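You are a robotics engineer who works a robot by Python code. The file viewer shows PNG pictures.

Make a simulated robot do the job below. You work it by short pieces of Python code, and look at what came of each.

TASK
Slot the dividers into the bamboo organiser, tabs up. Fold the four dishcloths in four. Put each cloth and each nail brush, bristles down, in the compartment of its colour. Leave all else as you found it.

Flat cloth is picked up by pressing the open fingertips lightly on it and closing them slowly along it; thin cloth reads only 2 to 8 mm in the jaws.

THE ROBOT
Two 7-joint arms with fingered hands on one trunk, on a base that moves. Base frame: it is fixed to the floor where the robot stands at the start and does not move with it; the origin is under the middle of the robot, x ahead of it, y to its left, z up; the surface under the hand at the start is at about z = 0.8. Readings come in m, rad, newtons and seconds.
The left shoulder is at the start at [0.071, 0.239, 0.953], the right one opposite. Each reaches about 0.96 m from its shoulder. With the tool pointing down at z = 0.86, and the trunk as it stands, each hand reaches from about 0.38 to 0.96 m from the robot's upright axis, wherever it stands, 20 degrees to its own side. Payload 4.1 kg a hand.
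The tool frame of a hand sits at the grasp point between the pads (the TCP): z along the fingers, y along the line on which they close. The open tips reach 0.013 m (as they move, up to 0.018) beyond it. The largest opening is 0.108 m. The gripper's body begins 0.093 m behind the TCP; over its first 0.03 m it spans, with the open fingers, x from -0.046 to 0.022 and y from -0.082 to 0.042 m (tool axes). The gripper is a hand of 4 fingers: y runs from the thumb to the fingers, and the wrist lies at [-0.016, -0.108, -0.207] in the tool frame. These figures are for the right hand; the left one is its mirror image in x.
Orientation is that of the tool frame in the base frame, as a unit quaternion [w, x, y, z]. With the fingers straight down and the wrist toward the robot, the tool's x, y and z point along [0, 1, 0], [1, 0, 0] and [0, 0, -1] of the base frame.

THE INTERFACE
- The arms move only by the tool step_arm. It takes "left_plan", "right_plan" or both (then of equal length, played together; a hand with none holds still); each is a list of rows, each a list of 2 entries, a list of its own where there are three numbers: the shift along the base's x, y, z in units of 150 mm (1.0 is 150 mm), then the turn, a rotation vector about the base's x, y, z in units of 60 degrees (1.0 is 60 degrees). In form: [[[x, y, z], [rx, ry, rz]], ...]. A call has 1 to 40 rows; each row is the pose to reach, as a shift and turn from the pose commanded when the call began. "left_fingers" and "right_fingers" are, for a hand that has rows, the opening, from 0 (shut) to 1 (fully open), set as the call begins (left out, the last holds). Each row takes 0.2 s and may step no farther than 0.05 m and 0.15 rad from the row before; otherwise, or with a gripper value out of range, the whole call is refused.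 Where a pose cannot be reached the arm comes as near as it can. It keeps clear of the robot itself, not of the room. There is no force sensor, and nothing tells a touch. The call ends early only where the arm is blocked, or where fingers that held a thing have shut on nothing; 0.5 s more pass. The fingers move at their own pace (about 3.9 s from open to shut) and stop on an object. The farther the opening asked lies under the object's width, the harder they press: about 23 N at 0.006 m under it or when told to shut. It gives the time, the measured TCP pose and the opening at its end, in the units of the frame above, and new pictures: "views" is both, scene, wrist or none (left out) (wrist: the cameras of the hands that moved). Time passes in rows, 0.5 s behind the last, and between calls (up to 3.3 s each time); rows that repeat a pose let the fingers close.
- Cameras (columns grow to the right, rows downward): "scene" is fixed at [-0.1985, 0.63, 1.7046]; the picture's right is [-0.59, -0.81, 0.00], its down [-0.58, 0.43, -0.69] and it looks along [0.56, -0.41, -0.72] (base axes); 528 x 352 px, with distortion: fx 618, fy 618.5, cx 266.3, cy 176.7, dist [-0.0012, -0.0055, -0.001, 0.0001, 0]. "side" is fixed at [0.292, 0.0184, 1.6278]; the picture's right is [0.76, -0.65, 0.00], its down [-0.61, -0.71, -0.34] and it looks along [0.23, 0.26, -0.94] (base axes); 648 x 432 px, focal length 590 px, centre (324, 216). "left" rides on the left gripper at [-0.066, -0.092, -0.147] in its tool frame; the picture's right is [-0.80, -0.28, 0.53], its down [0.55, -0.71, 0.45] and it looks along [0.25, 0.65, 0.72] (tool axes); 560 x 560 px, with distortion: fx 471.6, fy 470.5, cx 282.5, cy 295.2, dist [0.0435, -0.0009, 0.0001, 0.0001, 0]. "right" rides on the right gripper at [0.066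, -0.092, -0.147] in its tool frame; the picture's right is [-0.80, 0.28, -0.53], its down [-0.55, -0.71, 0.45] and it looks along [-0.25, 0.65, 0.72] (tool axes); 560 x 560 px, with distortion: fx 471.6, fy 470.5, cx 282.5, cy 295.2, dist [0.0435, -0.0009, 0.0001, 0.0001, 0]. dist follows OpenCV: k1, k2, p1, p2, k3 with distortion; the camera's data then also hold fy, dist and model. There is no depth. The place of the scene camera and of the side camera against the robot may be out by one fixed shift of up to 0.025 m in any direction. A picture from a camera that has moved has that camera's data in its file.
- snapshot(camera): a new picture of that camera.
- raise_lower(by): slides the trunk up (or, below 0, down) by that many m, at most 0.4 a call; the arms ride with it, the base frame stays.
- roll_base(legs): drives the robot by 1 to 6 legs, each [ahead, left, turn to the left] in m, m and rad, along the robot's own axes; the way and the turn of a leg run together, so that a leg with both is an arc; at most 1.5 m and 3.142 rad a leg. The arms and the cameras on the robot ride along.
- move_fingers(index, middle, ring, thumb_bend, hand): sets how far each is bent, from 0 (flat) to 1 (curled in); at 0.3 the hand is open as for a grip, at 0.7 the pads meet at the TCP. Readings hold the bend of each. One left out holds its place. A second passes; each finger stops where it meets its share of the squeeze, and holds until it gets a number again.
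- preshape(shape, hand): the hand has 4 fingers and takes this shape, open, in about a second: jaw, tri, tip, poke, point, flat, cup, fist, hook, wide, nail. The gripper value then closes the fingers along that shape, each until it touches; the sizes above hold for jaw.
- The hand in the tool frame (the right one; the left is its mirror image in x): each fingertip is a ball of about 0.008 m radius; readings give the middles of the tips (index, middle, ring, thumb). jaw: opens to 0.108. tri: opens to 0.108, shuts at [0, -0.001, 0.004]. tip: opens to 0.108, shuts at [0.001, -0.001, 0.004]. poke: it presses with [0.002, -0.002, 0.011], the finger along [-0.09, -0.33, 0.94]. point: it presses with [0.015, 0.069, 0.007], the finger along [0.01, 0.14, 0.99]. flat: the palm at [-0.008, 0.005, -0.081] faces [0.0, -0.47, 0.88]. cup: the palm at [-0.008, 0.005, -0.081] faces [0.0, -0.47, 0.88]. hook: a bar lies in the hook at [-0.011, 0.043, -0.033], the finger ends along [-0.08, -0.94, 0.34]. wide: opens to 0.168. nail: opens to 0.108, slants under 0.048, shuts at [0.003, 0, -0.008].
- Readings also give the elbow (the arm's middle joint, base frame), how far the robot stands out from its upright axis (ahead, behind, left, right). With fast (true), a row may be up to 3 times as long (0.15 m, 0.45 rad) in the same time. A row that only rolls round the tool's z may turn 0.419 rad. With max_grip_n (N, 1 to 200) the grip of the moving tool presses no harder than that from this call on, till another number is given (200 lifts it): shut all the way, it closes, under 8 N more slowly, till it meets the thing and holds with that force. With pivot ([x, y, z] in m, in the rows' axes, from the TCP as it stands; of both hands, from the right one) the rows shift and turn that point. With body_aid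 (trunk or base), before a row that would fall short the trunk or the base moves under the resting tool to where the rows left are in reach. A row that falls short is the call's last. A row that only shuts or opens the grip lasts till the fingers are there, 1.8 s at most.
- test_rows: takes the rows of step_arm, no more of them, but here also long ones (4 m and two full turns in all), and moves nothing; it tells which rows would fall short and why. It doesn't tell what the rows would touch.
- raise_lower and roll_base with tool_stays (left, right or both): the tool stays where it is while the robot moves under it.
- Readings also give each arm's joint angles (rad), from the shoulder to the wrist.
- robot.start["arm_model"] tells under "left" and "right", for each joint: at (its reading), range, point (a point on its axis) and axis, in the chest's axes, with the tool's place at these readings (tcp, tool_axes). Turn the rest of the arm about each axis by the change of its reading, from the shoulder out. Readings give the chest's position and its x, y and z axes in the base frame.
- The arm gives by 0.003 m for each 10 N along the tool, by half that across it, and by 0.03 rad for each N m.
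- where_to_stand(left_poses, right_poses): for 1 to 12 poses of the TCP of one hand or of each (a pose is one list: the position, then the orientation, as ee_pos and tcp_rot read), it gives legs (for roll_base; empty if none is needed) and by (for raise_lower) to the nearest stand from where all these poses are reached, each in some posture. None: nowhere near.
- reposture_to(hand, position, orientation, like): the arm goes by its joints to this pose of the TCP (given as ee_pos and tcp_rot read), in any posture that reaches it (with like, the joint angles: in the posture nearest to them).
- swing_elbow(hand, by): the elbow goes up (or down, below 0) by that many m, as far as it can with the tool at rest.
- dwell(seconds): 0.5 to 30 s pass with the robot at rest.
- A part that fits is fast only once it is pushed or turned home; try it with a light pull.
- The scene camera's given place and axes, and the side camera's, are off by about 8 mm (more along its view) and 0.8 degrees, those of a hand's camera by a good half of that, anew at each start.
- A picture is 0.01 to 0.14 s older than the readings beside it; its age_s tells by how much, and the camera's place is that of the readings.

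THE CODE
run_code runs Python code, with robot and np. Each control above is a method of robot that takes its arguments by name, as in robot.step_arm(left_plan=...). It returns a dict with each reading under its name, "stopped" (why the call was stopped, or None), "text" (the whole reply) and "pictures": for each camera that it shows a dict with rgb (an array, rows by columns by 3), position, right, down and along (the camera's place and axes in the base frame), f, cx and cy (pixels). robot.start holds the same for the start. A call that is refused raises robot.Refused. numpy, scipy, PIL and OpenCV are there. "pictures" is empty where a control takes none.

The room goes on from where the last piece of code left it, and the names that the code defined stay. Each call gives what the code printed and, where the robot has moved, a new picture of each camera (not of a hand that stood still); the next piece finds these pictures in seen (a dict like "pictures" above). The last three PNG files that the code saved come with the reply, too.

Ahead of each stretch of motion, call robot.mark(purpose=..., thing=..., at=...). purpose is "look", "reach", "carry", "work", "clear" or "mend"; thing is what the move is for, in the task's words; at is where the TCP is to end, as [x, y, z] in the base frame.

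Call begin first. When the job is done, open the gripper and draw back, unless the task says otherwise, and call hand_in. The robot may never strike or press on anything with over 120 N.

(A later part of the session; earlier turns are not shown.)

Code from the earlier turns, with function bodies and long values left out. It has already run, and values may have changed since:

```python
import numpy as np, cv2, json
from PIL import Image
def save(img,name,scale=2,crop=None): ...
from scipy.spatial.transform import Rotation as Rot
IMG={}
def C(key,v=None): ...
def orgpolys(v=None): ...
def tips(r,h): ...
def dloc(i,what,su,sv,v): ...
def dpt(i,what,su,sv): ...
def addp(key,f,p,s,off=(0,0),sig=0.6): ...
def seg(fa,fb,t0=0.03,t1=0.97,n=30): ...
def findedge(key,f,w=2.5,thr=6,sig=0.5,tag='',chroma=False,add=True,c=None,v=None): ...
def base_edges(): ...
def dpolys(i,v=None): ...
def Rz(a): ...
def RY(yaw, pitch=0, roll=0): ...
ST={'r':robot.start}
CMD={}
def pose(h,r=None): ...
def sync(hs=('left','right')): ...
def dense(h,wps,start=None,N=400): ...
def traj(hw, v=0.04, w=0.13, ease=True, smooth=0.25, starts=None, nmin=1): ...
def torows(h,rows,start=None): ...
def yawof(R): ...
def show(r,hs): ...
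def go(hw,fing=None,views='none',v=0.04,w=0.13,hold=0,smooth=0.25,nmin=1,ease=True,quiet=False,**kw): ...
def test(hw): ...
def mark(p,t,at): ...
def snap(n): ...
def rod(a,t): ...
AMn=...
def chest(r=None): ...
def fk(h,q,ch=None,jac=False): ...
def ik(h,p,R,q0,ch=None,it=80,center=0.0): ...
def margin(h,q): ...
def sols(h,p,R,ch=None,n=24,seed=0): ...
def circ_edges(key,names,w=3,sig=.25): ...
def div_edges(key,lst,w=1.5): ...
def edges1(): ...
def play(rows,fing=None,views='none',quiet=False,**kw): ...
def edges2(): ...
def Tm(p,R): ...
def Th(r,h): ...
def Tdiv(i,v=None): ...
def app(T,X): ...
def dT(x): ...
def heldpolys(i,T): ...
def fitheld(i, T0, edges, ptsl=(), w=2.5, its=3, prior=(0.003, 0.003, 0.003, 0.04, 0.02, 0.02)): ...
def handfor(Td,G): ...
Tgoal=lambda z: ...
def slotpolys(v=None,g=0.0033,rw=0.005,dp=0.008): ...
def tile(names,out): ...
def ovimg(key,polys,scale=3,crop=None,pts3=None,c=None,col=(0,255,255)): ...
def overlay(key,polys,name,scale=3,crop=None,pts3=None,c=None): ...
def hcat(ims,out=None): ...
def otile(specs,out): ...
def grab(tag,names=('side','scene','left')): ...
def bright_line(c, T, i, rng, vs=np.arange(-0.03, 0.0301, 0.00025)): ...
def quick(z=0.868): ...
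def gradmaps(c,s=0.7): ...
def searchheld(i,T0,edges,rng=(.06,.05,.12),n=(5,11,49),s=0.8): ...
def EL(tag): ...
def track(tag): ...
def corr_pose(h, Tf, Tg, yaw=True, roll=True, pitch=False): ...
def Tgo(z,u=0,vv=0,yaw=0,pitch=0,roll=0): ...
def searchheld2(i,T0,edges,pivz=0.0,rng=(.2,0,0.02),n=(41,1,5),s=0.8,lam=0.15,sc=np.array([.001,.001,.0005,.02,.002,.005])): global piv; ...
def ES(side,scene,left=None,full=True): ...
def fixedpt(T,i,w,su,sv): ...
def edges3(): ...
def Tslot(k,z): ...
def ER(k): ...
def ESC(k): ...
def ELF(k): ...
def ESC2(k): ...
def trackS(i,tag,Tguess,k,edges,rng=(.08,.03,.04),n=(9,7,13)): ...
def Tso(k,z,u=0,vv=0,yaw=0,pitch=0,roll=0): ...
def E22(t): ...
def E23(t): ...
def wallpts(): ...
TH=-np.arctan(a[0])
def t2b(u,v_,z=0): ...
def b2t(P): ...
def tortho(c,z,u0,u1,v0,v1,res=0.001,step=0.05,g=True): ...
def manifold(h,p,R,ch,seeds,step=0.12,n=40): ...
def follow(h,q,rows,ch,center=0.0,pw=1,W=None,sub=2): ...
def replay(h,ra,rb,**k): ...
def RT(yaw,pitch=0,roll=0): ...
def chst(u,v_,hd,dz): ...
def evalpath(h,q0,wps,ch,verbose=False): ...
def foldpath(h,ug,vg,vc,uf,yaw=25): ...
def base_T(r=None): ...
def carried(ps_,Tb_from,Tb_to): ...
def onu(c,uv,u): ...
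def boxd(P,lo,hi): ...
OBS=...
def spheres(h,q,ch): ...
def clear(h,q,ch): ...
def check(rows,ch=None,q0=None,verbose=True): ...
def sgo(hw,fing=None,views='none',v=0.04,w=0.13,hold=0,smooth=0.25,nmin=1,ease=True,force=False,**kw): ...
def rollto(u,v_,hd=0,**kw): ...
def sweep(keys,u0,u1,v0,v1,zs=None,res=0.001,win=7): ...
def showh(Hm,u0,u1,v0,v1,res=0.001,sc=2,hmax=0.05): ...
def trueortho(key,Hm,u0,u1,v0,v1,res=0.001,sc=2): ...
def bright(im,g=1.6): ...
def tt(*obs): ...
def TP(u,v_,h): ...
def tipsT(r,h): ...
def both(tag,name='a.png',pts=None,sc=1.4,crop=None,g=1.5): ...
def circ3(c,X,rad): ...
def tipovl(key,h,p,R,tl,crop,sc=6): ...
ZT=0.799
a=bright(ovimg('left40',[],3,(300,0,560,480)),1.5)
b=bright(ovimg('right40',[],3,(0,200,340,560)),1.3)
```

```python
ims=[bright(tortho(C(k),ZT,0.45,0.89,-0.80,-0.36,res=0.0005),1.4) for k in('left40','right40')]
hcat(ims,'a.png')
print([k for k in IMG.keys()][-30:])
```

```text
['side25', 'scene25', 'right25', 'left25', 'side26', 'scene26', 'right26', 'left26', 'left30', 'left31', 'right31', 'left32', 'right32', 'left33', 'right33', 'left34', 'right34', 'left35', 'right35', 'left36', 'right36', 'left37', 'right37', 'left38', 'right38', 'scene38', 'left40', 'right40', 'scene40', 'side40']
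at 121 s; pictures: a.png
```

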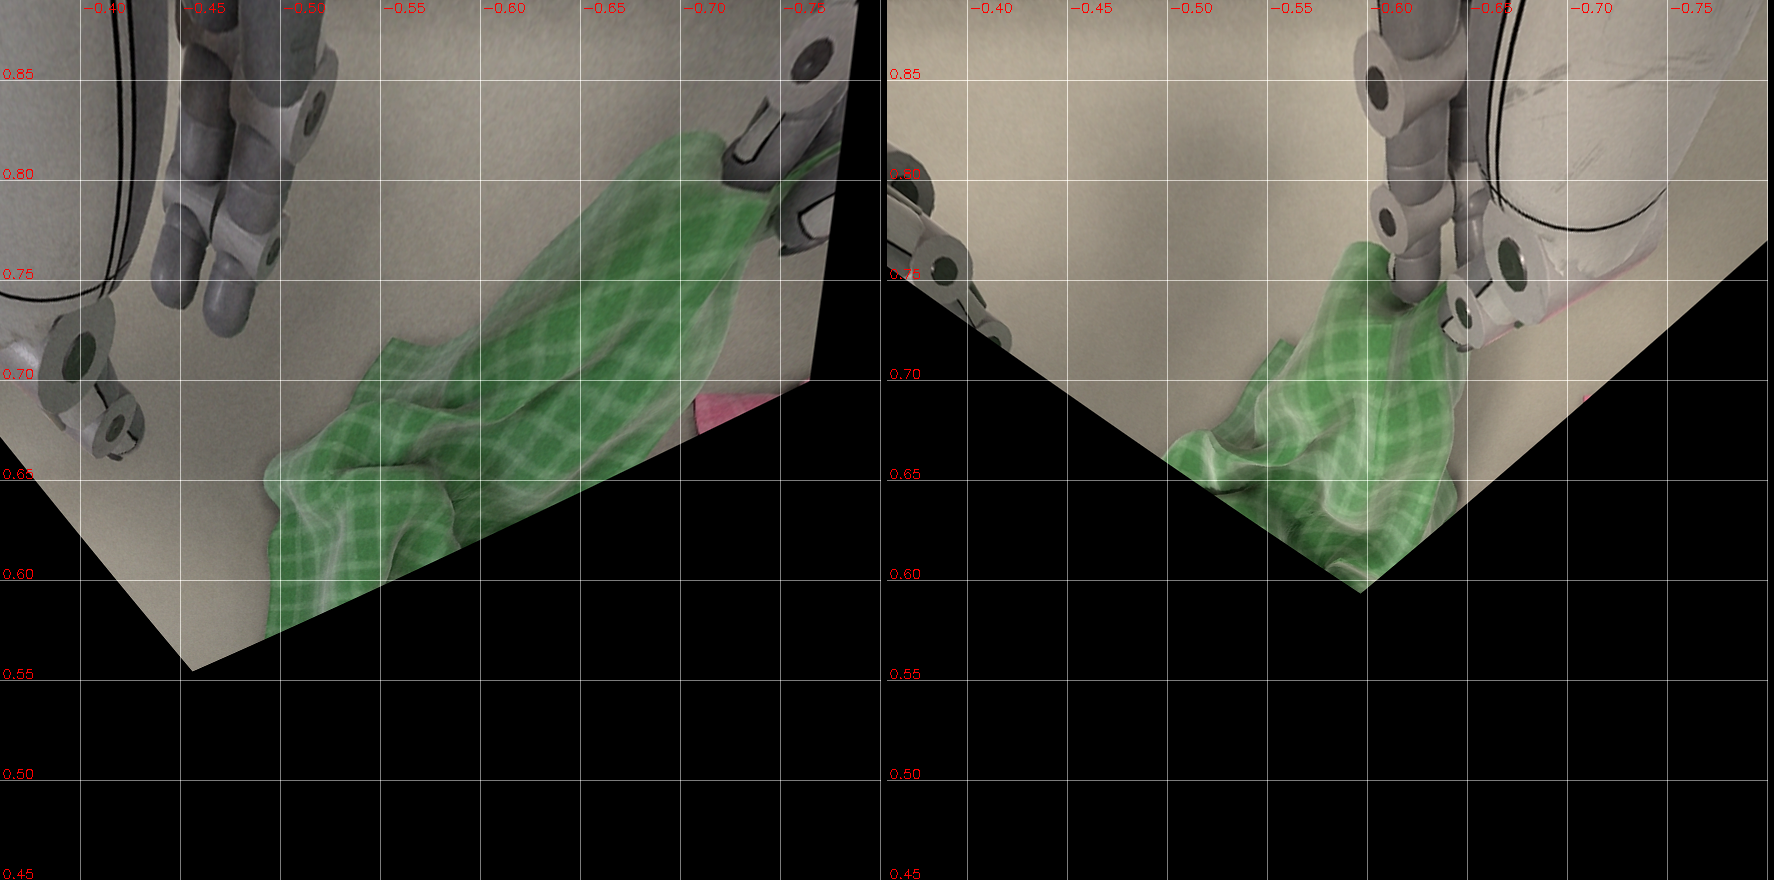

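```python
ks=['31','32','33','34','35','36','37']
rowL=[bright(ovimg('left'+k,[],1.6,(180,230,460,520)),1.6) for k in ks]
rowR=[bright(ovimg('right'+k,[],1.6,(0,60,280,350)),1.3) for k in ks]
im=np.concatenate([hcat(rowL[:4]),hcat(rowL[3:])],0); Image.fromarray(im).save('a.png')
rowR=[bright(ovimg('right'+k,[],0.8),1.3) for k in ks]
im=np.concatenate([hcat(rowR[:4]),hcat(rowR[3:])],0); Image.fromarray(im).save('b.png')
for k in ks: print(k, np.round(b2t(C('left'+k)['position']),3))
```

```text
31 [ 0.376 -0.314  1.166]
32 [ 0.445 -0.468  1.166]
33 [ 0.571 -0.524  1.012]
34 [ 0.567 -0.524  0.959]
35 [ 0.568 -0.524  0.957]
36 [ 0.568 -0.521  0.986]
37 [ 0.564 -0.526  0.959]
at 121 s; pictures: a.png, b.png
```

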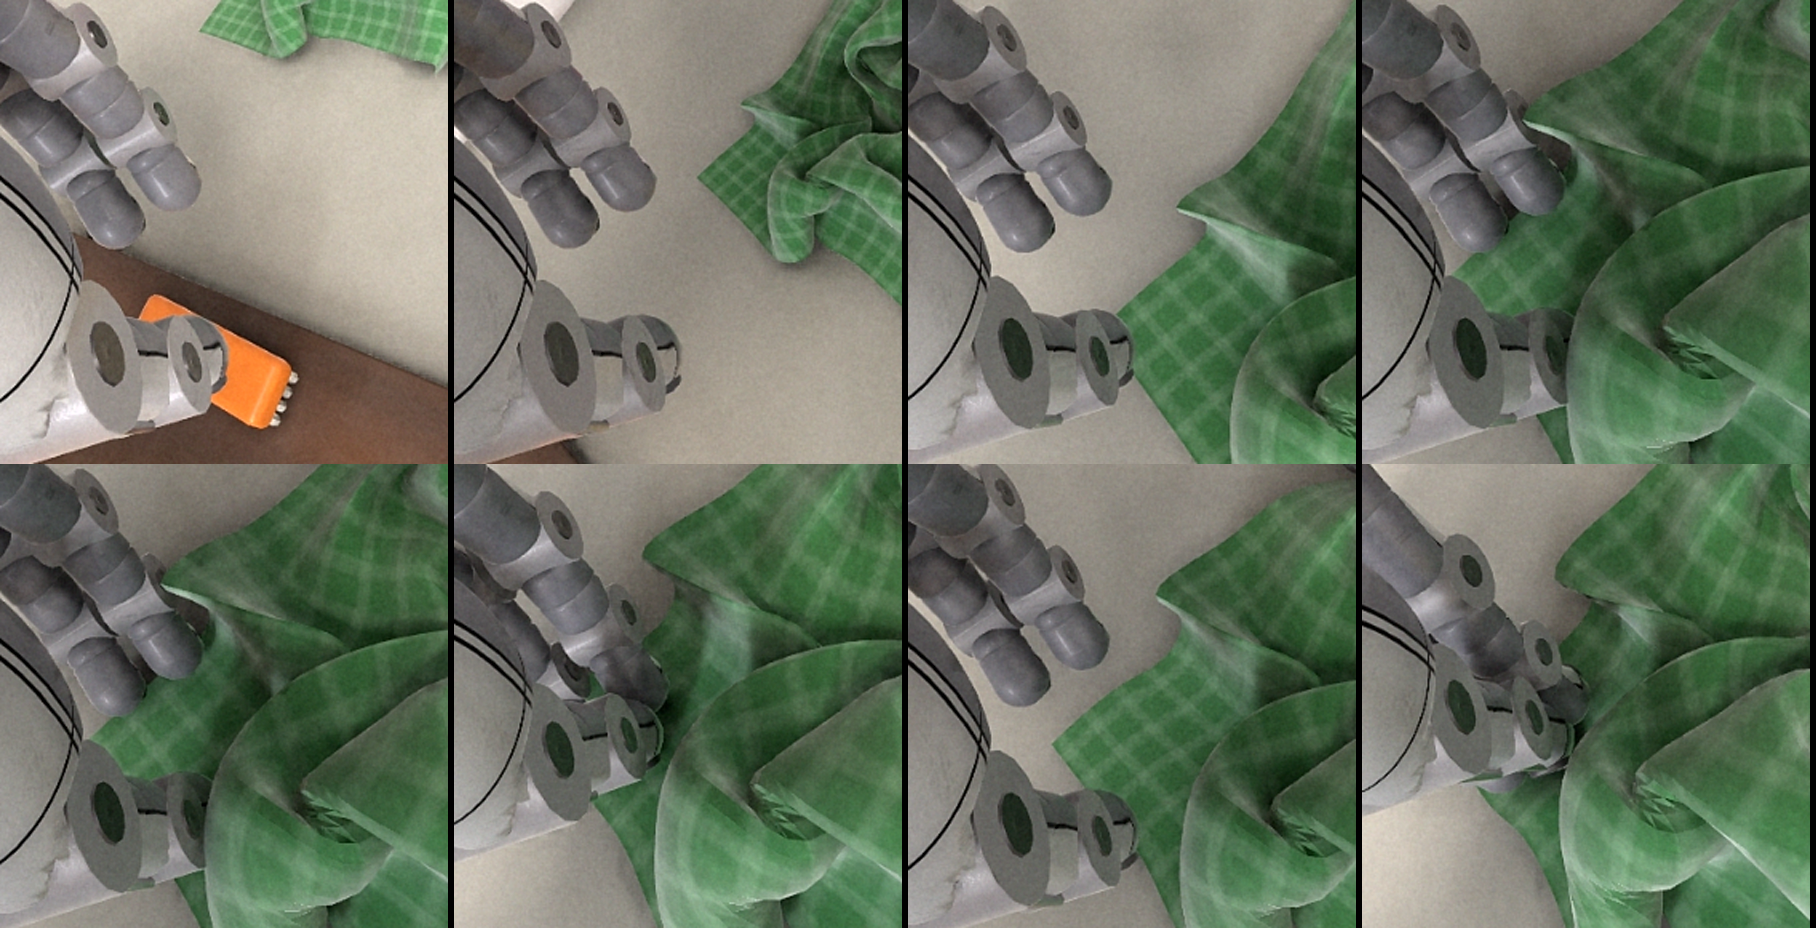

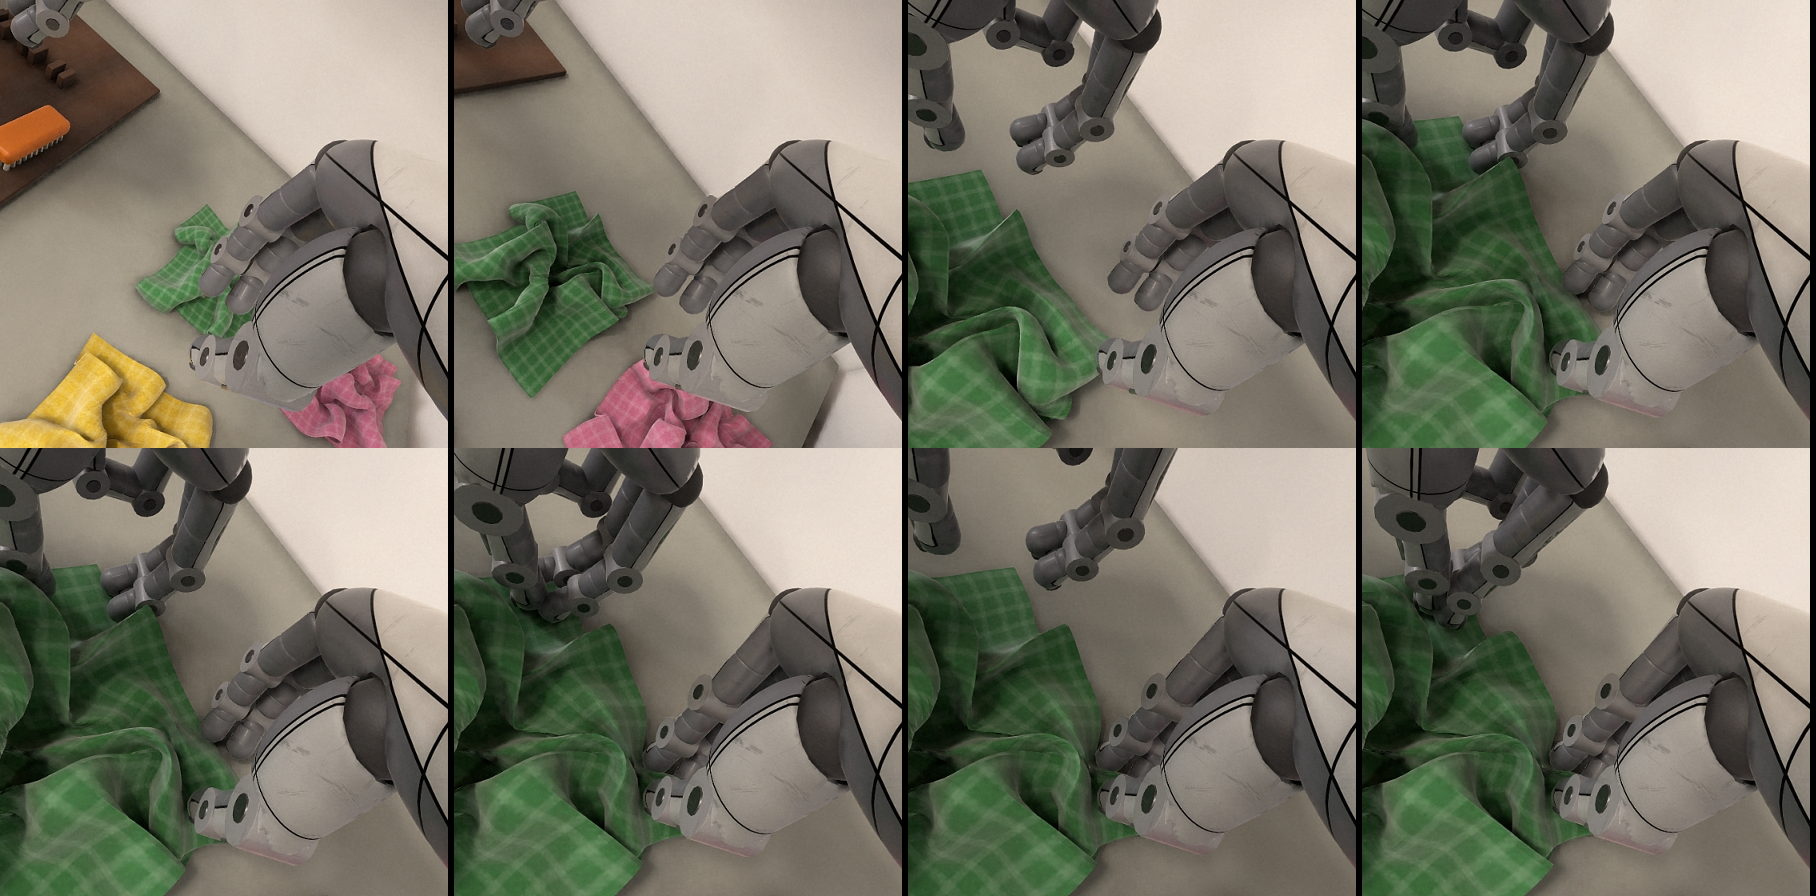

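```python
mark('work','green dishcloth',TP(0.70,-0.715,0.10))
r=sgo({'right':[(TP(0.70,-0.715,0.10),RT(20))],'left':[(TP(0.69,-0.52,0.08),RT(-25))]},v=0.025)
grab('41',('left','right')); both('41',sc=1.5)
hcat([bright(tortho(C(k),ZT,0.45,0.89,-0.80,-0.36,res=0.0005),1.4) for k in('left41','right41')],'b.png')
```

```text
right err 0.0 jm 0.58 {'side': 0.053} qend [ 0.48  0.7  -0.05  1.51  0.85 -1.32 -0.19] elb [ 0.28 -0.73  1.01]
left err 0.0 jm 0.34 {} qend [ 1.41 -0.06 -1.61  0.97  0.86 -0.87  1.22] elb [ 0.44 -0.17  1.17]
arm-arm 0.081 OK
right pos [ 0.8577 -0.5129  0.9015] err mm [-0.3  1.9  2.5] rot err [-0.002  0.005  0.003] w 0.0 bend [0.71, 0.72, 1.0, 0.65] q [0.482, 0.7, -0.042, 1.525, 0.853, -1.335, -0.183] elbow [0.45, -0.635, 1.014]
left pos [ 0.7987 -0.328   0.879 ] err mm [-0.3  0.7  0. ] rot err [-0.001 -0.006 -0.003] w 0.0296 bend [0.58, 0.58, 0.95, 0.59] q [1.45, -0.044, -1.676, 1.004, 0.888, -0.843, 1.283] elbow [0.466, -0.0481, 1.181]
t 122.7 stopped None
at 123 s; pictures: scene, right, left, side, a.png, b.png
```

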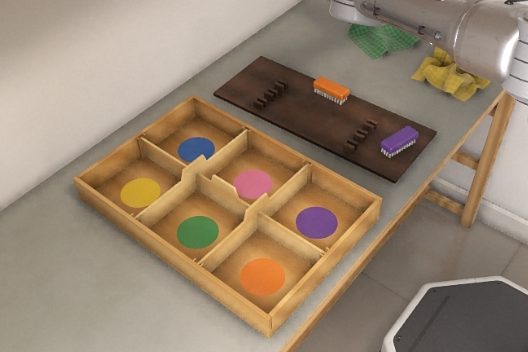

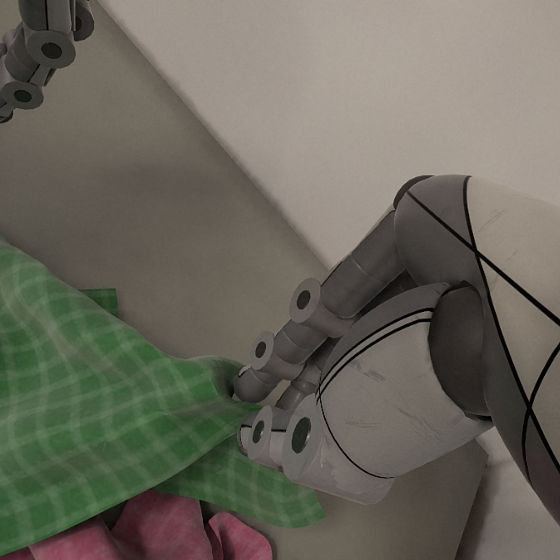

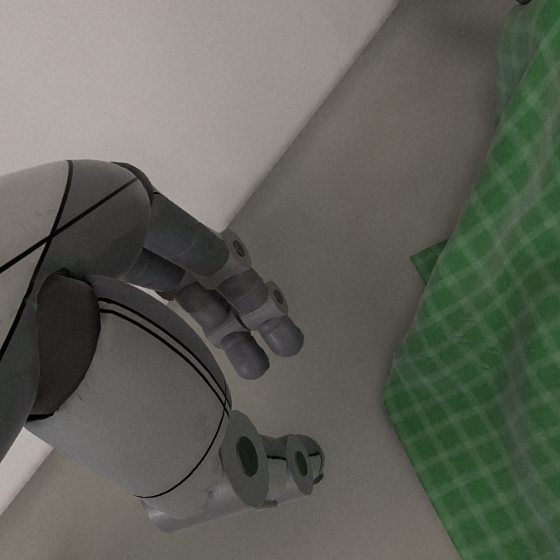

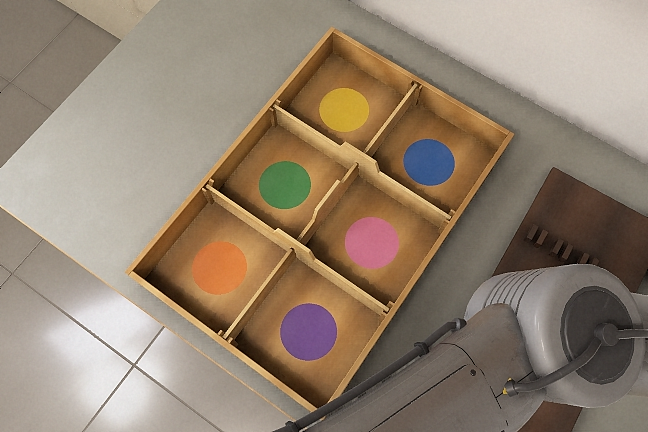

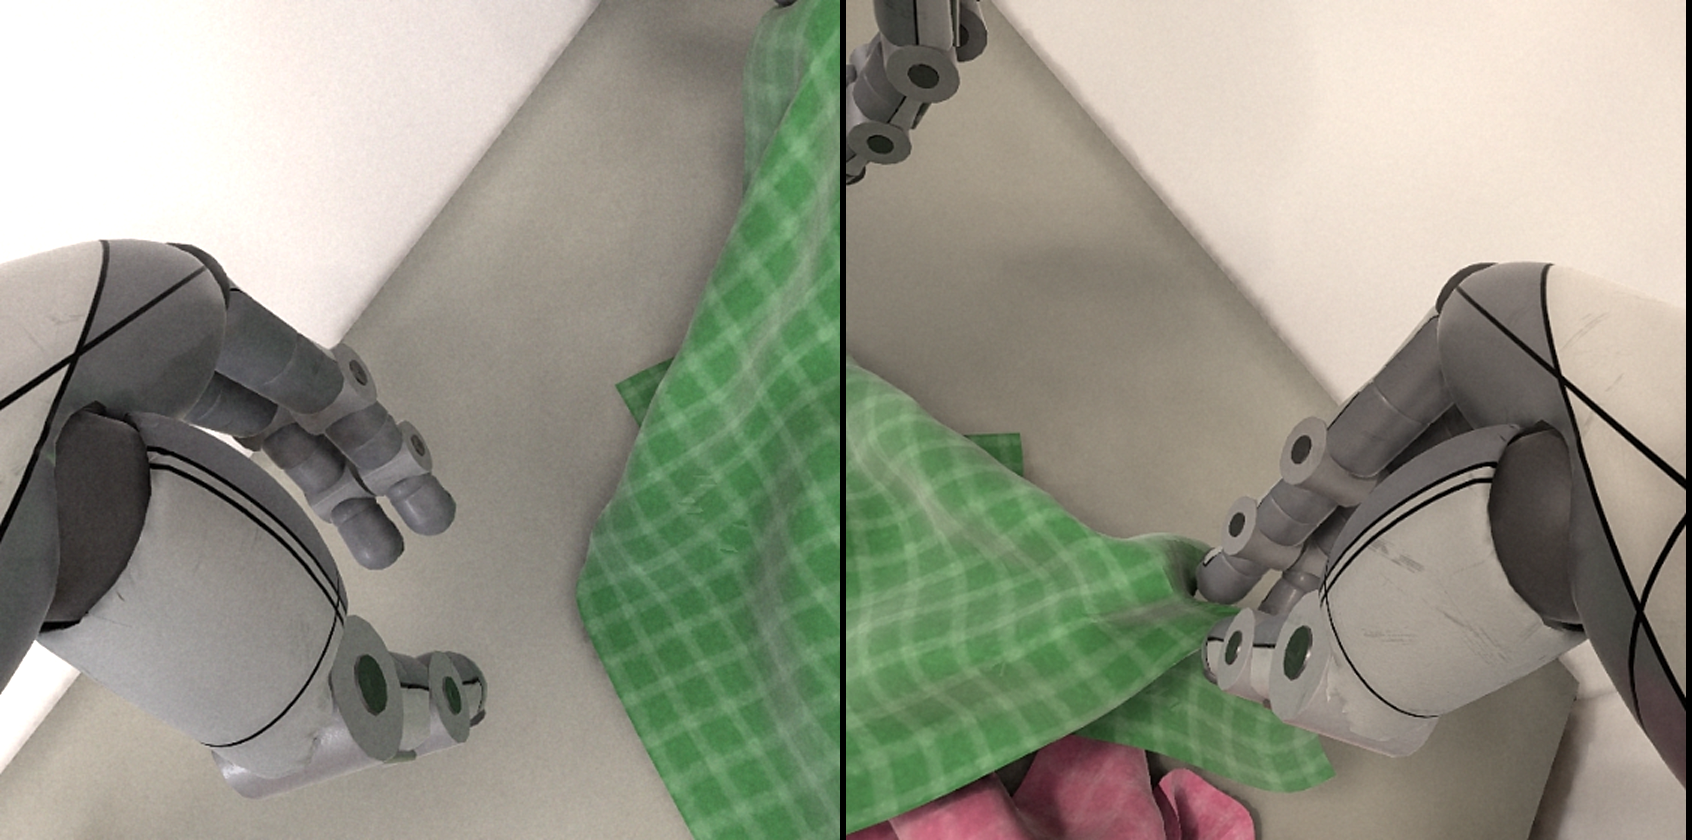

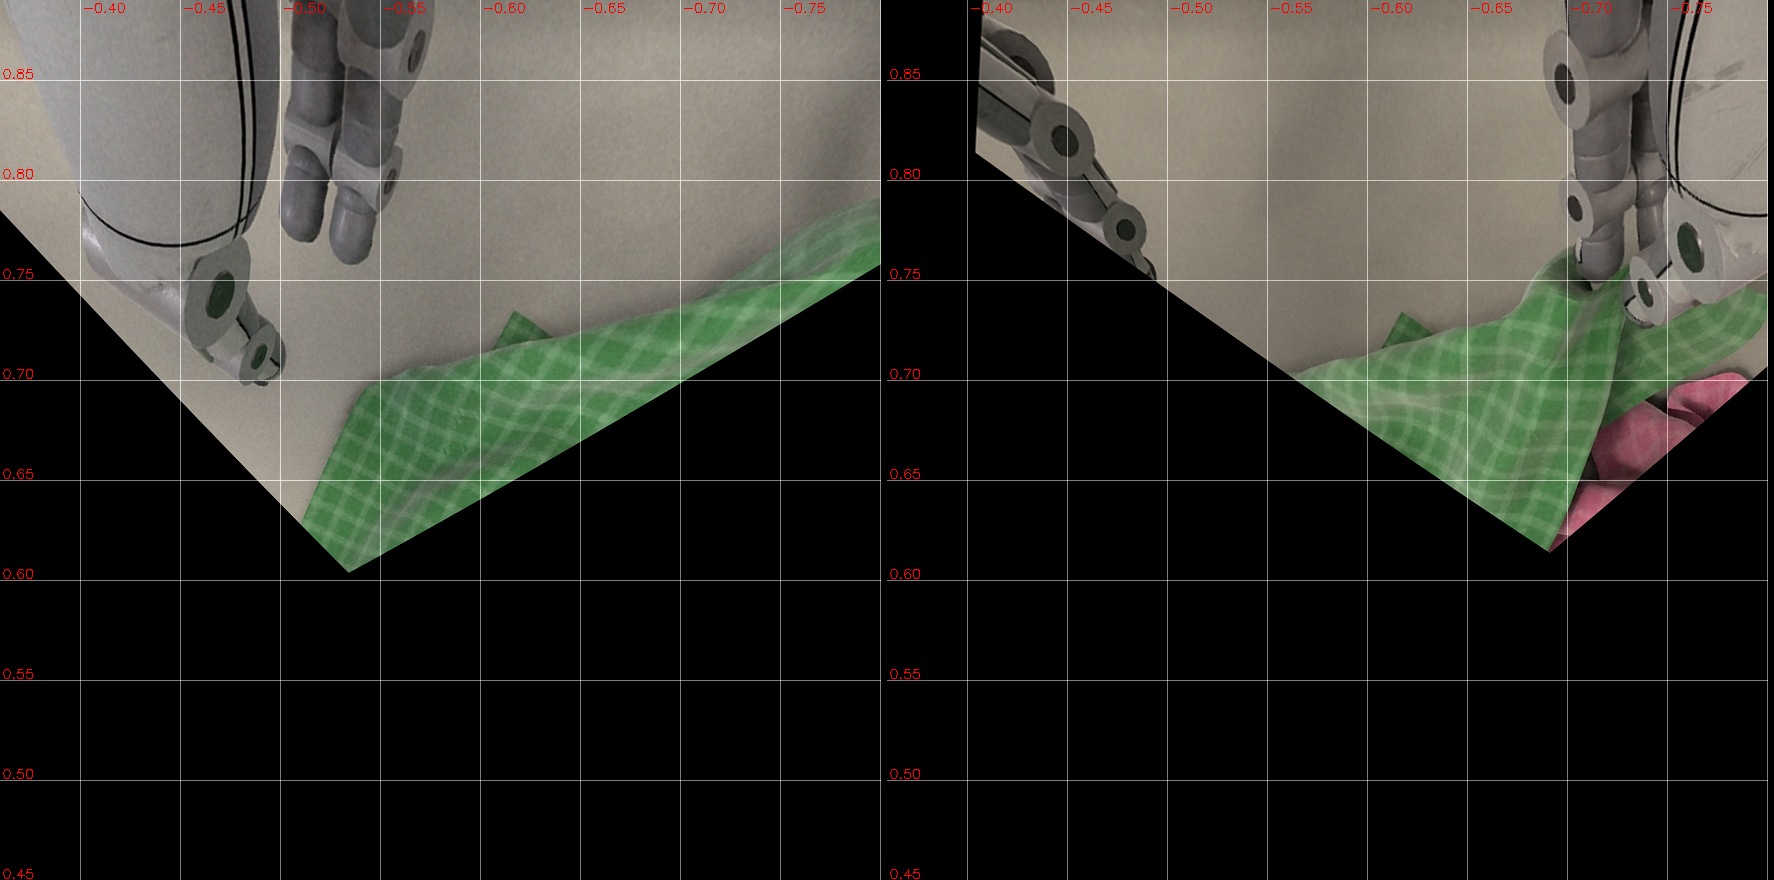

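```python
grab('41',('scene','side'))
hcat([bright(ovimg('scene41',[],5,(320,0,510,120)),1.3),bright(tortho(C('scene41'),ZT,0.27,0.75,-0.80,-0.32,res=0.0006),1.3)],'a.png')
```

```text
at 123 s; pictures: a.png
```

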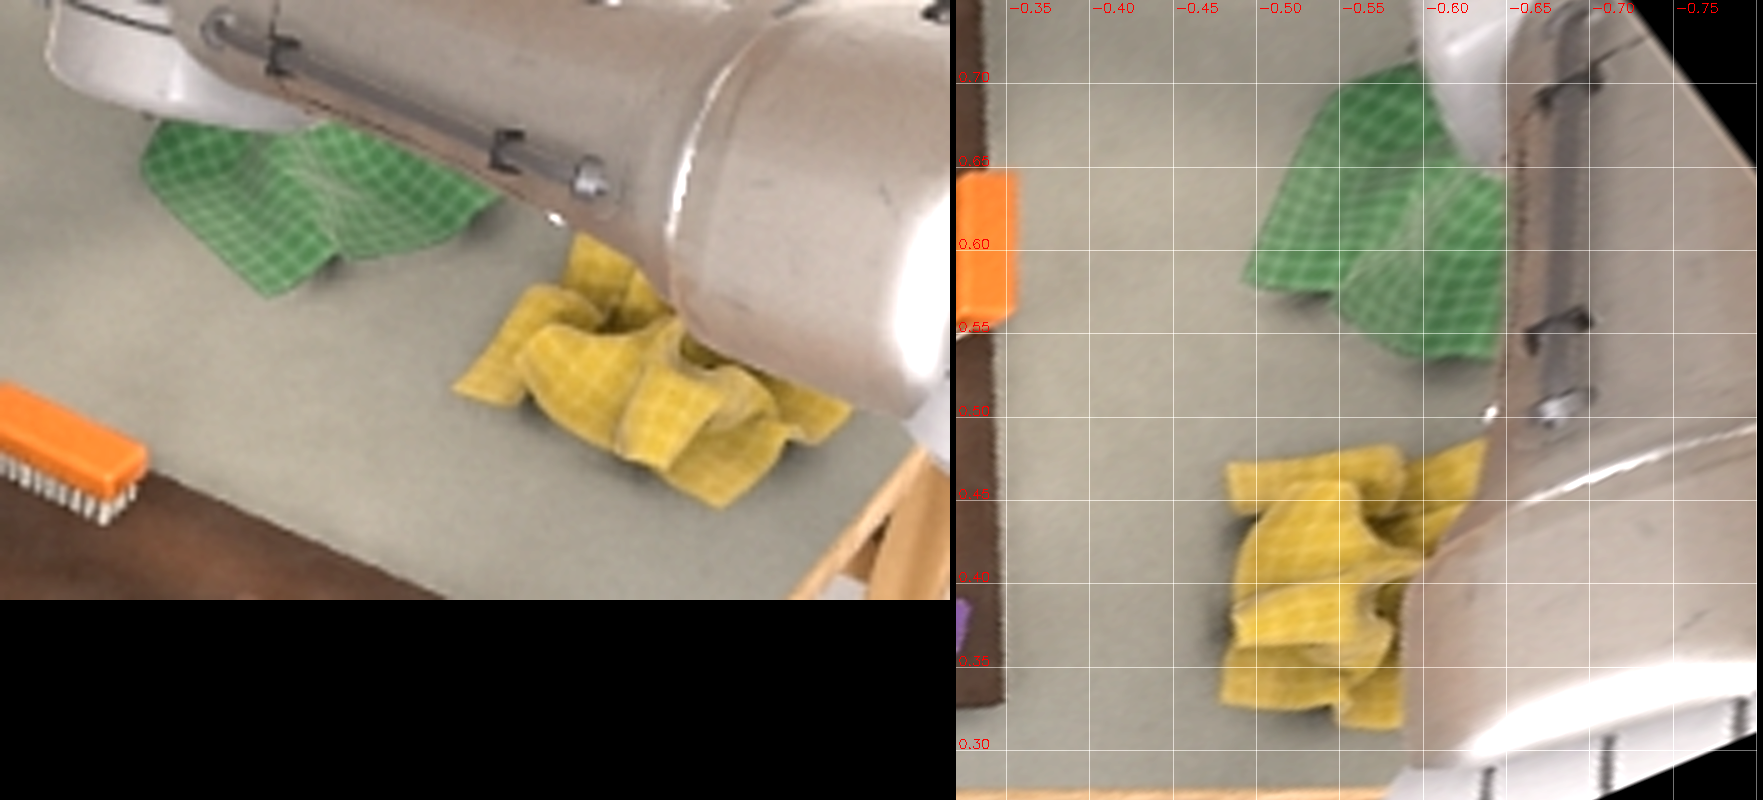

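```python
hcat([bright(ovimg('right41',[],4,(100,320,380,560)),1.7),bright(ovimg('right32',[],3.5,(0,220,280,520)),1.4)],'a.png')
```

```text
at 123 s; pictures: none, as the robot has not moved
```

```python
im=hcat([bright(ovimg('right41',[],4,(100,320,380,560)),1.7),bright(ovimg('right32',[],3.2,(0,220,280,520)),1.4)])
print(im.shape,im.dtype); Image.fromarray(im).save('b.png')
```

```text
(960, 2028, 3) uint8
at 123 s; pictures: none, as the robot has not moved
```

```python
def hcat(ims,out=None):
    H=max(i.shape[0] for i in ims); im=np.concatenate([np.pad(i,((0,H-i.shape[0]),(0,6),(0,0))) for i in ims],1)
    if out:
        s=min(1,1900/max(im.shape[:2]))
        Image.fromarray(cv2.resize(im,None,fx=s,fy=s,interpolation=cv2.INTER_AREA) if s<1 else im).save(out)
    return im
hcat([bright(ovimg('right41',[],3.5,(100,320,380,560)),1.7),bright(ovimg('right32',[],3,(0,220,280,520)),1.4)],'a.png');
```

```text
at 123 s; pictures: a.png
```

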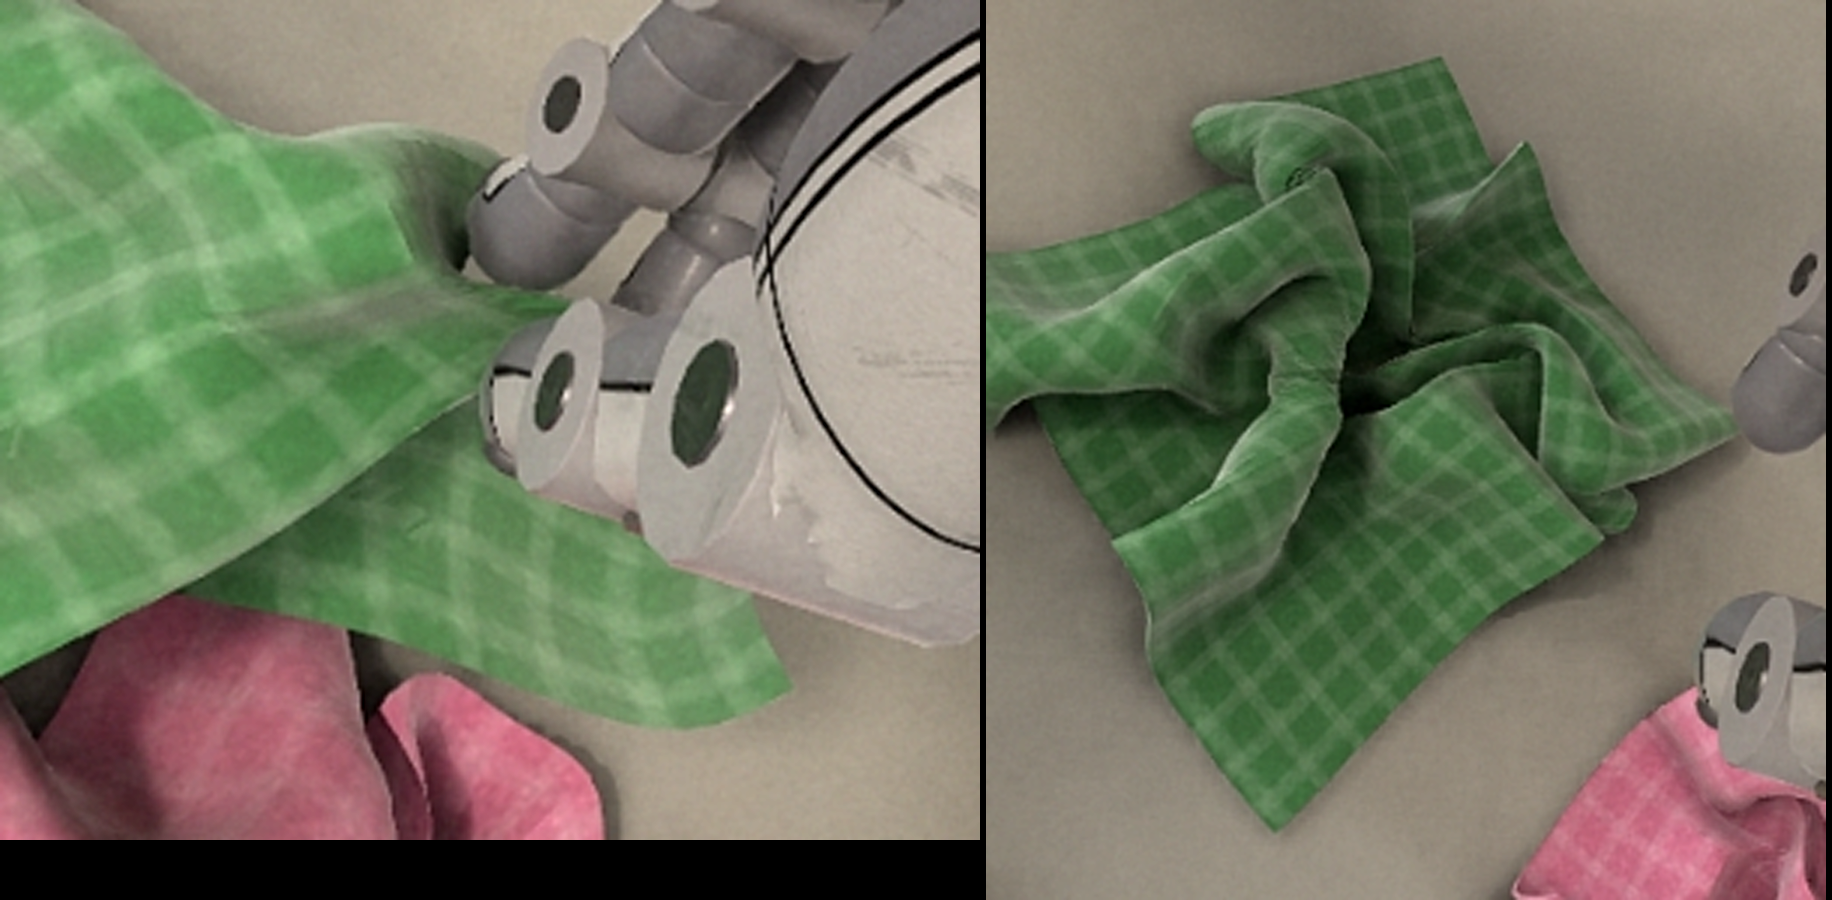

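```python
def dry(hw,v=0.03,**kw):
    return check(traj(hw,v),**kw)
for yaw,pit in((-25,0),(-35,0),(-25,8)):
    R=RT(yaw,pit); p=TP(0.718,-0.620,0.011)-R@np.array([0.001,-0.024,0.003])
    print(yaw,pit,np.round(b2t(p),3))
    dry({'right':[(TP(0.66,-0.735,0.11),RT(20))],'left':[(p,R)]})
```

```text
-25 0 [ 0.739 -0.631  0.813]
right err 0.0 jm 0.64 {'side': 0.033} qend [ 0.38  0.75  0.02  1.64  0.89 -1.36 -0.17] elb [ 0.24 -0.75  1.01]
left err 0.1195 jm 0.17 {'table': 0.057} qend [ 1.51 -0.23 -2.04  0.75  1.4  -0.57  1.26] elb [ 0.41 -0.23  1.18]
arm-arm 0.073 NOT OK
-35 0 [ 0.737 -0.635  0.813]
right err 0.0 jm 0.64 {'side': 0.033} qend [ 0.38  0.75  0.02  1.64  0.89 -1.36 -0.17] elb [ 0.24 -0.75  1.01]
left err 0.1723 jm 0.03 {'table': 0.01, 'rack': 0.063} qend [ 1.35 -0.28 -1.99  0.43  1.57 -0.59  0.74] elb [ 0.39 -0.23  1.12]
arm-arm 0.076 NOT OK
-25 8 [ 0.739 -0.631  0.816]
right err 0.0 jm 0.64 {'side': 0.033} qend [ 0.38  0.75  0.02  1.64  0.89 -1.36 -0.17] elb [ 0.24 -0.75  1.01]
left err 0.1596 jm 0.0 {'table': 0.037, 'rack': 0.077} qend [ 1.32 -0.4  -2.26  0.19  1.7  -0.57  0.93] elb [ 0.36 -0.26  1.11]
arm-arm 0.071 NOT OK
at 123 s; pictures: none, as the robot has not moved
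```

```python
qL=ST['r']['left_joint angles']; qR=ST['r']['right_joint angles']
print(AMn['left']['rg'].T, AMn['right']['rg'].T)
p_,R_,ps=fk('left',qL,chest()); print('upper',np.linalg.norm(ps[3]-ps[1]),'fore',np.linalg.norm(ps[5]-ps[3]),'w->tcp',np.linalg.norm(p_-ps[5]), np.round(b2t(np.array(ps)),3))
def bestq(h,p,R,ch,q0):
    M=manifold(h,p,R,ch,[q0],step=0.2,n=14); b=(-9,None)
    for q,el,mg in M:
        c=clear(h,q,ch); s=min(mg,8*min(c['side'],c['shelf'],c['back'],c['table']+0.02))
        if s>b[0]: b=(s,q)
    return b
for st in [(0.0,-0.264,0,0.3),(0.05,-0.35,0,0.3),(0.05,-0.33,-15,0.3),(0.05,-0.40,-10,0.3),(0.05,-0.25,-25,0.3),(0.05,-0.33,-15,0.2),(0.05,-0.40,-10,0.2)]:
    ch=chst(*st); print(st)
    for h,vs,yaw,q0 in(('left',(-0.40,-0.52,-0.63),-25,qL),('right',(-0.55,-0.68,-0.80),15,qR)):
        print('  ',h,[[round(max(-1,bestq(h,TP(u,v_,0.015),RT(yaw),ch,q0)[0]),2) for u in(0.45,0.55,0.65,0.75,0.82)] for v_ in vs])
```

```text
[[-1.1519 -0.4014 -2.5656  0.0349 -2.8623 -2.0071 -3.002 ]
 [ 2.9671  2.5656  2.5656  2.5133  2.8623  2.0071  3.002 ]] [[-1.1519 -0.4014 -2.5656  0.0349 -2.8623 -2.0071 -3.002 ]
 [ 2.9671  2.5656  2.5656  2.5133  2.8623  2.0071  3.002 ]]
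upper 0.38407481804609955 fore 0.34260265213493307 w->tcp 0.2341199314461198 [[ 0.072 -0.1    1.254]
 [ 0.093 -0.032  1.272]
 [ 0.201 -0.065  1.248]
 [ 0.441 -0.168  1.181]
 [ 0.494 -0.255  1.139]
 [ 0.595 -0.459  1.087]
 [ 0.625 -0.473  1.043]]
(0.0, -0.264, 0, 0.3)
   left [[np.float64(0.6), np.float64(0.67), np.float64(0.65), np.float64(0.49), -1], [np.float64(0.37), np.float64(0.39), np.float64(0.31), -1, -1], [np.float64(0.07), np.float64(0.02), -1, -1, -1]]
   right [[np.float64(0.24), np.float64(0.49), np.float64(0.67), np.float64(0.67), np.float64(0.17)], [np.float64(0.35), np.float64(0.59), np.float64(0.67), np.float64(0.67), np.float64(0.17)], [np.float64(-0.19), np.float64(-0.19), np.float64(-0.19), np.float64(-0.19), -1]]
(0.05, -0.35, 0, 0.3)
   left [[np.float64(0.42), np.float64(0.57), np.float64(0.67), np.float64(0.67), np.float64(0.16)], [np.float64(0.54), np.float64(0.61), np.float64(0.6), np.float64(0.5), np.float64(0.16)], [np.float64(0.28), np.float64(0.33), np.float64(0.29), -1, -1]]
   right [[np.float64(0.14), np.float64(0.36), np.float64(0.48), np.float64(0.67), np.float64(0.17)], [np.float64(0.16), np.float64(0.39), np.float64(0.46), np.float64(0.67), np.float64(0.17)], [np.float64(-0.19), np.float64(-0.19), np.float64(-0.19), np.float64(-0.19), np.float64(-0.19)]]
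(0.05, -0.33, -15, 0.3)
   left [[np.float64(0.35), np.float64(0.44), np.float64(0.65), np.float64(0.67), np.float64(0.16)], [np.float64(0.46), np.float64(0.62), np.float64(0.67), np.float64(0.67), np.float64(0.16)], [np.float64(0.49), np.float64(0.57), np.float64(0.6), np.float64(0.52), -1]]
   right [[np.float64(0.27), np.float64(0.52), np.float64(0.63), np.float64(0.67), np.float64(0.17)], [np.float64(0.31), np.float64(0.55), np.float64(0.59), np.float64(0.67), np.float64(0.17)], [np.float64(-0.19), np.float64(-0.19), np.float64(-0.19), np.float64(-0.19), -1]]
(0.05, -0.4, -10, 0.3)
   left [[np.float64(0.25), np.float64(0.39), np.float64(0.61), np.float64(0.67), np.float64(0.16)], [np.float64(0.38), np.float64(0.56), np.float64(0.67), np.float64(0.67), np.float64(0.16)], [np.float64(0.54), np.float64(0.65), np.float64(0.67), np.float64(0.6), np.float64(0.16)]]
   right [[np.float64(0.27), np.float64(0.48), np.float64(0.51), np.float64(0.6), np.float64(0.17)], [np.float64(0.22), np.float64(0.46), np.float64(0.46), np.float64(0.6), np.float64(0.17)], [np.float64(-0.19), np.float64(-0.19), np.float64(-0.19), np.float64(-0.19), np.float64(-0.19)]]
(0.05, -0.25, -25, 0.3)
   left [[np.float64(0.31), np.float64(0.45), np.float64(0.64), np.float64(0.67), np.float64(0.16)], [np.float64(0.53), np.float64(0.67), np.float64(0.67), np.float64(0.67), np.float64(0.16)], [np.float64(0.49), np.float64(0.58), np.float64(0.61), np.float64(0.54), -1]]
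   right [[np.float64(0.38), np.float64(0.64), np.float64(0.67), np.float64(0.67), -1], [np.float64(0.49), np.float64(0.67), np.float64(0.67), np.float64(0.67), -1], [np.float64(-0.19), np.float64(-0.19), np.float64(-0.19), -1, -1]]
(0.05, -0.33, -15, 0.2)
   left [[-1, np.float64(0.21), np.float64(0.45), np.float64(0.67), np.float64(0.16)], [np.float64(0.27), np.float64(0.44), np.float64(0.67), np.float64(0.67), np.float64(0.16)], [np.float64(0.54), np.float64(0.65), np.float64(0.67), np.float64(0.65), np.float64(0.16)]]
   right [[np.float64(0.11), np.float64(0.2), np.float64(0.25), np.float64(0.61), np.float64(0.17)], [np.float64(0.11), np.float64(0.29), np.float64(0.1), np.float64(0.45), np.float64(0.17)], [np.float64(-0.19), np.float64(-0.19), np.float64(-0.19), np.float64(-0.19), np.float64(-0.19)]]
(0.05, -0.4, -10, 0.2)
   left [[-1, np.float64(0.17), np.float64(0.42), np.float64(0.67), np.float64(0.16)], [np.float64(0.18), np.float64(0.36), np.float64(0.6), np.float64(0.67), np.float64(0.16)], [np.float64(0.42), np.float64(0.6), np.float64(0.67), np.float64(0.67), np.float64(0.16)]]
   right [[np.float64(0.03), np.float64(0.1), np.float64(0.07), np.float64(0.35), np.float64(0.17)], [-1, np.float64(0.17), np.float64(-0.07), np.float64(0.22), np.float64(0.17)], [np.float64(-0.19), np.float64(-0.19), np.float64(-0.19), np.float64(-0.19), np.float64(-0.19)]]
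at 123 s; pictures: none, as the robot has not moved
```

```python
def simroll(st1,hands=('left','right'),n=12):
    x,y,a=ST['r']['robot x, y, heading']; b=b2t([x,y,0]); st0=np.array([b[0],b[1],np.degrees(a-TH),chest()[0][2]-0.953]); st1=np.array(st1,float); out={}
    for h in hands:
        q=np.array(ST['r'][h+'_joint angles']); m=9; mg=9
        for t in np.linspace(0,1,n)[1:]:
            ch=chst(*(st0*(1-t)+st1*t)); q,ps,e=follow(h,q,[CMD[h]],ch,center=.1,pw=9)[0]; m=min(m,min(clear(h,q,ch).values())); mg=min(mg,margin(h,q))
        print(h,'err',round(e,4),'clear',round(m,3),'jm',round(mg,2),np.round(q,2),'elbow',np.round(b2t(ps[3]),2)); out[h]=q
    return ch,out
ch,q0=simroll((0.04,-0.30,-20,0.30))
R=RT(-25); p=TP(0.718,-0.620,0.011)-R@np.array([0.001,-0.024,0.003])
dry({'right':[(TP(0.66,-0.735,0.11),RT(20))],'left':[(p,R)]},ch=ch,q0=q0)
```

```text
left err 0.0 clear 0.102 jm 0.4 [ 1.3   0.58 -1.67  1.67  0.62 -1.08  1.66] elbow [ 0.58 -0.14  1.19]
right err 0.0 clear 0.053 jm 0.69 [ 0.76  0.38 -0.36  1.37  0.76 -1.3  -0.19] elbow [ 0.27 -0.73  1.02]
right err 0.0 jm 0.64 {'side': 0.033} qend [ 0.68  0.44 -0.32  1.53  0.79 -1.37 -0.17] elb [ 0.24 -0.76  1.01]
left err 0.0 jm 0.56 {'table': 0.063} qend [ 1.28  0.16 -1.7   0.96  0.78 -0.84  1.44] elb [ 0.53 -0.27  1.14]
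arm-arm 0.042 OK
at 123 s; pictures: none, as the robot has not moved
```

```python
mark('reach','green dishcloth',TP(0.739,-0.625,0.06))
r=rollto(0.04,-0.30,-20,tool_stays='both')
r=sgo({'right':[(TP(0.66,-0.735,0.11),RT(20))],'left':[(TP(0.735,-0.60,0.07),RT(-25))]},v=0.025)
grab('42',('left','right')); both('42',sc=1.5)
hcat([bright(tortho(C(k),ZT,0.45,0.89,-0.85,-0.41,res=0.0005),1.4) for k in('left42','right42')],'b.png');
```

```text
Traceback (most recent call last):
  File "code85", line 2, in <module>
    r=rollto(0.04,-0.30,-20,tool_stays='both')
  File "code62", line 7, in rollto
    r=robot.roll_base(legs=[[float(d[0]),float(d[1]),float(th)]],**kw); ST['r']=r; sync()
                                                                                   ~~~~^^
  File "code6", line 14, in sync
    for h in hs: CMD[h]=pose(h)
                        ~~~~^^^
  File "code6", line 12, in pose
    r=r or ST['r']; return np.array(r[h+'_ee_pos']),qR(r[h+'_tcp_rot'])
                                                    ~~^^^^^^^^^^^^^^^^^
TypeError: 'list' object is not callable
at 127 s; pictures: scene, side
```

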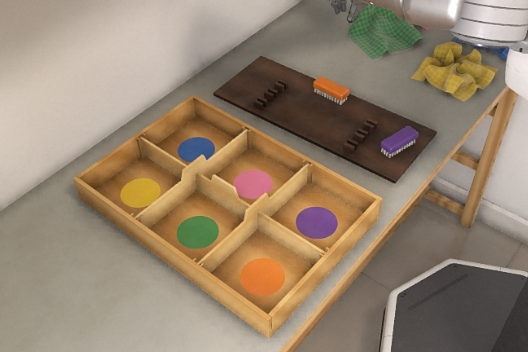

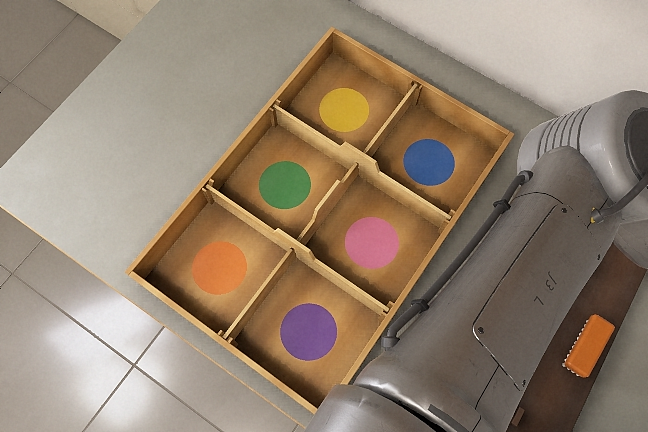

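```python
def qR(q): return Rot.from_quat([q[1],q[2],q[3],q[0]]).as_matrix()
sync(); r=ST['r']; x,y,a=r['robot x, y, heading']; print(b2t([x,y,0]),np.degrees(a-TH),r['stopped'],b2t(r['left_ee_pos']),b2t(r['right_ee_pos']),b2t(r['right_elbow']),r['right_joint angles'],r['left_joint angles'])
r=sgo({'right':[(TP(0.66,-0.735,0.11),RT(20))],'left':[(TP(0.735,-0.60,0.07),RT(-25))]},v=0.025)
grab('42',('left','right')); both('42',sc=1.5)
hcat([bright(tortho(C(k),ZT,0.45,0.89,-0.85,-0.41,res=0.0005),1.4) for k in('left42','right42')],'b.png');
```

```text
[ 0.0371 -0.299   0.    ] -19.913377441403515 None [ 0.6899 -0.5201  0.879 ] [ 0.6998 -0.7144  0.9012] [ 0.2728 -0.7358  1.015 ] [0.749, 0.379, -0.346, 1.417, 0.744, -1.33, -0.168] [1.306, 0.588, -1.67, 1.705, 0.606, -1.1, 1.681]
right err 0.0 jm 0.63 {'side': 0.033} qend [ 0.67  0.44 -0.31  1.56  0.77 -1.38 -0.16] elb [ 0.24 -0.76  1.  ]
left err 0.0 jm 0.76 {} qend [ 1.35  0.35 -1.66  1.29  0.75 -0.96  1.52] elb [ 0.56 -0.22  1.18]
arm-arm 0.061 OK
right pos [ 0.8241 -0.5449  0.9086] err mm [-0.3 -0.6 -0.4] rot err [-0.002  0.005 -0.003] w 0.0 bend [0.71, 0.72, 1.0, 0.65] q [0.665, 0.44, -0.305, 1.569, 0.771, -1.391, -0.155] elbow [0.423, -0.671, 1.002]
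left pos [ 0.8628 -0.3949  0.8692] err mm [ 0.  -0.2  0.2] rot err [-0.     0.     0.001] w 0.0296 bend [0.58, 0.58, 0.95, 0.59] q [1.353, 0.358, -1.663, 1.304, 0.749, -0.97, 1.531] elbow [0.601, -0.071, 1.184]
t 128.8 stopped None
at 129 s; pictures: scene, right, left, side, a.png, b.png
```

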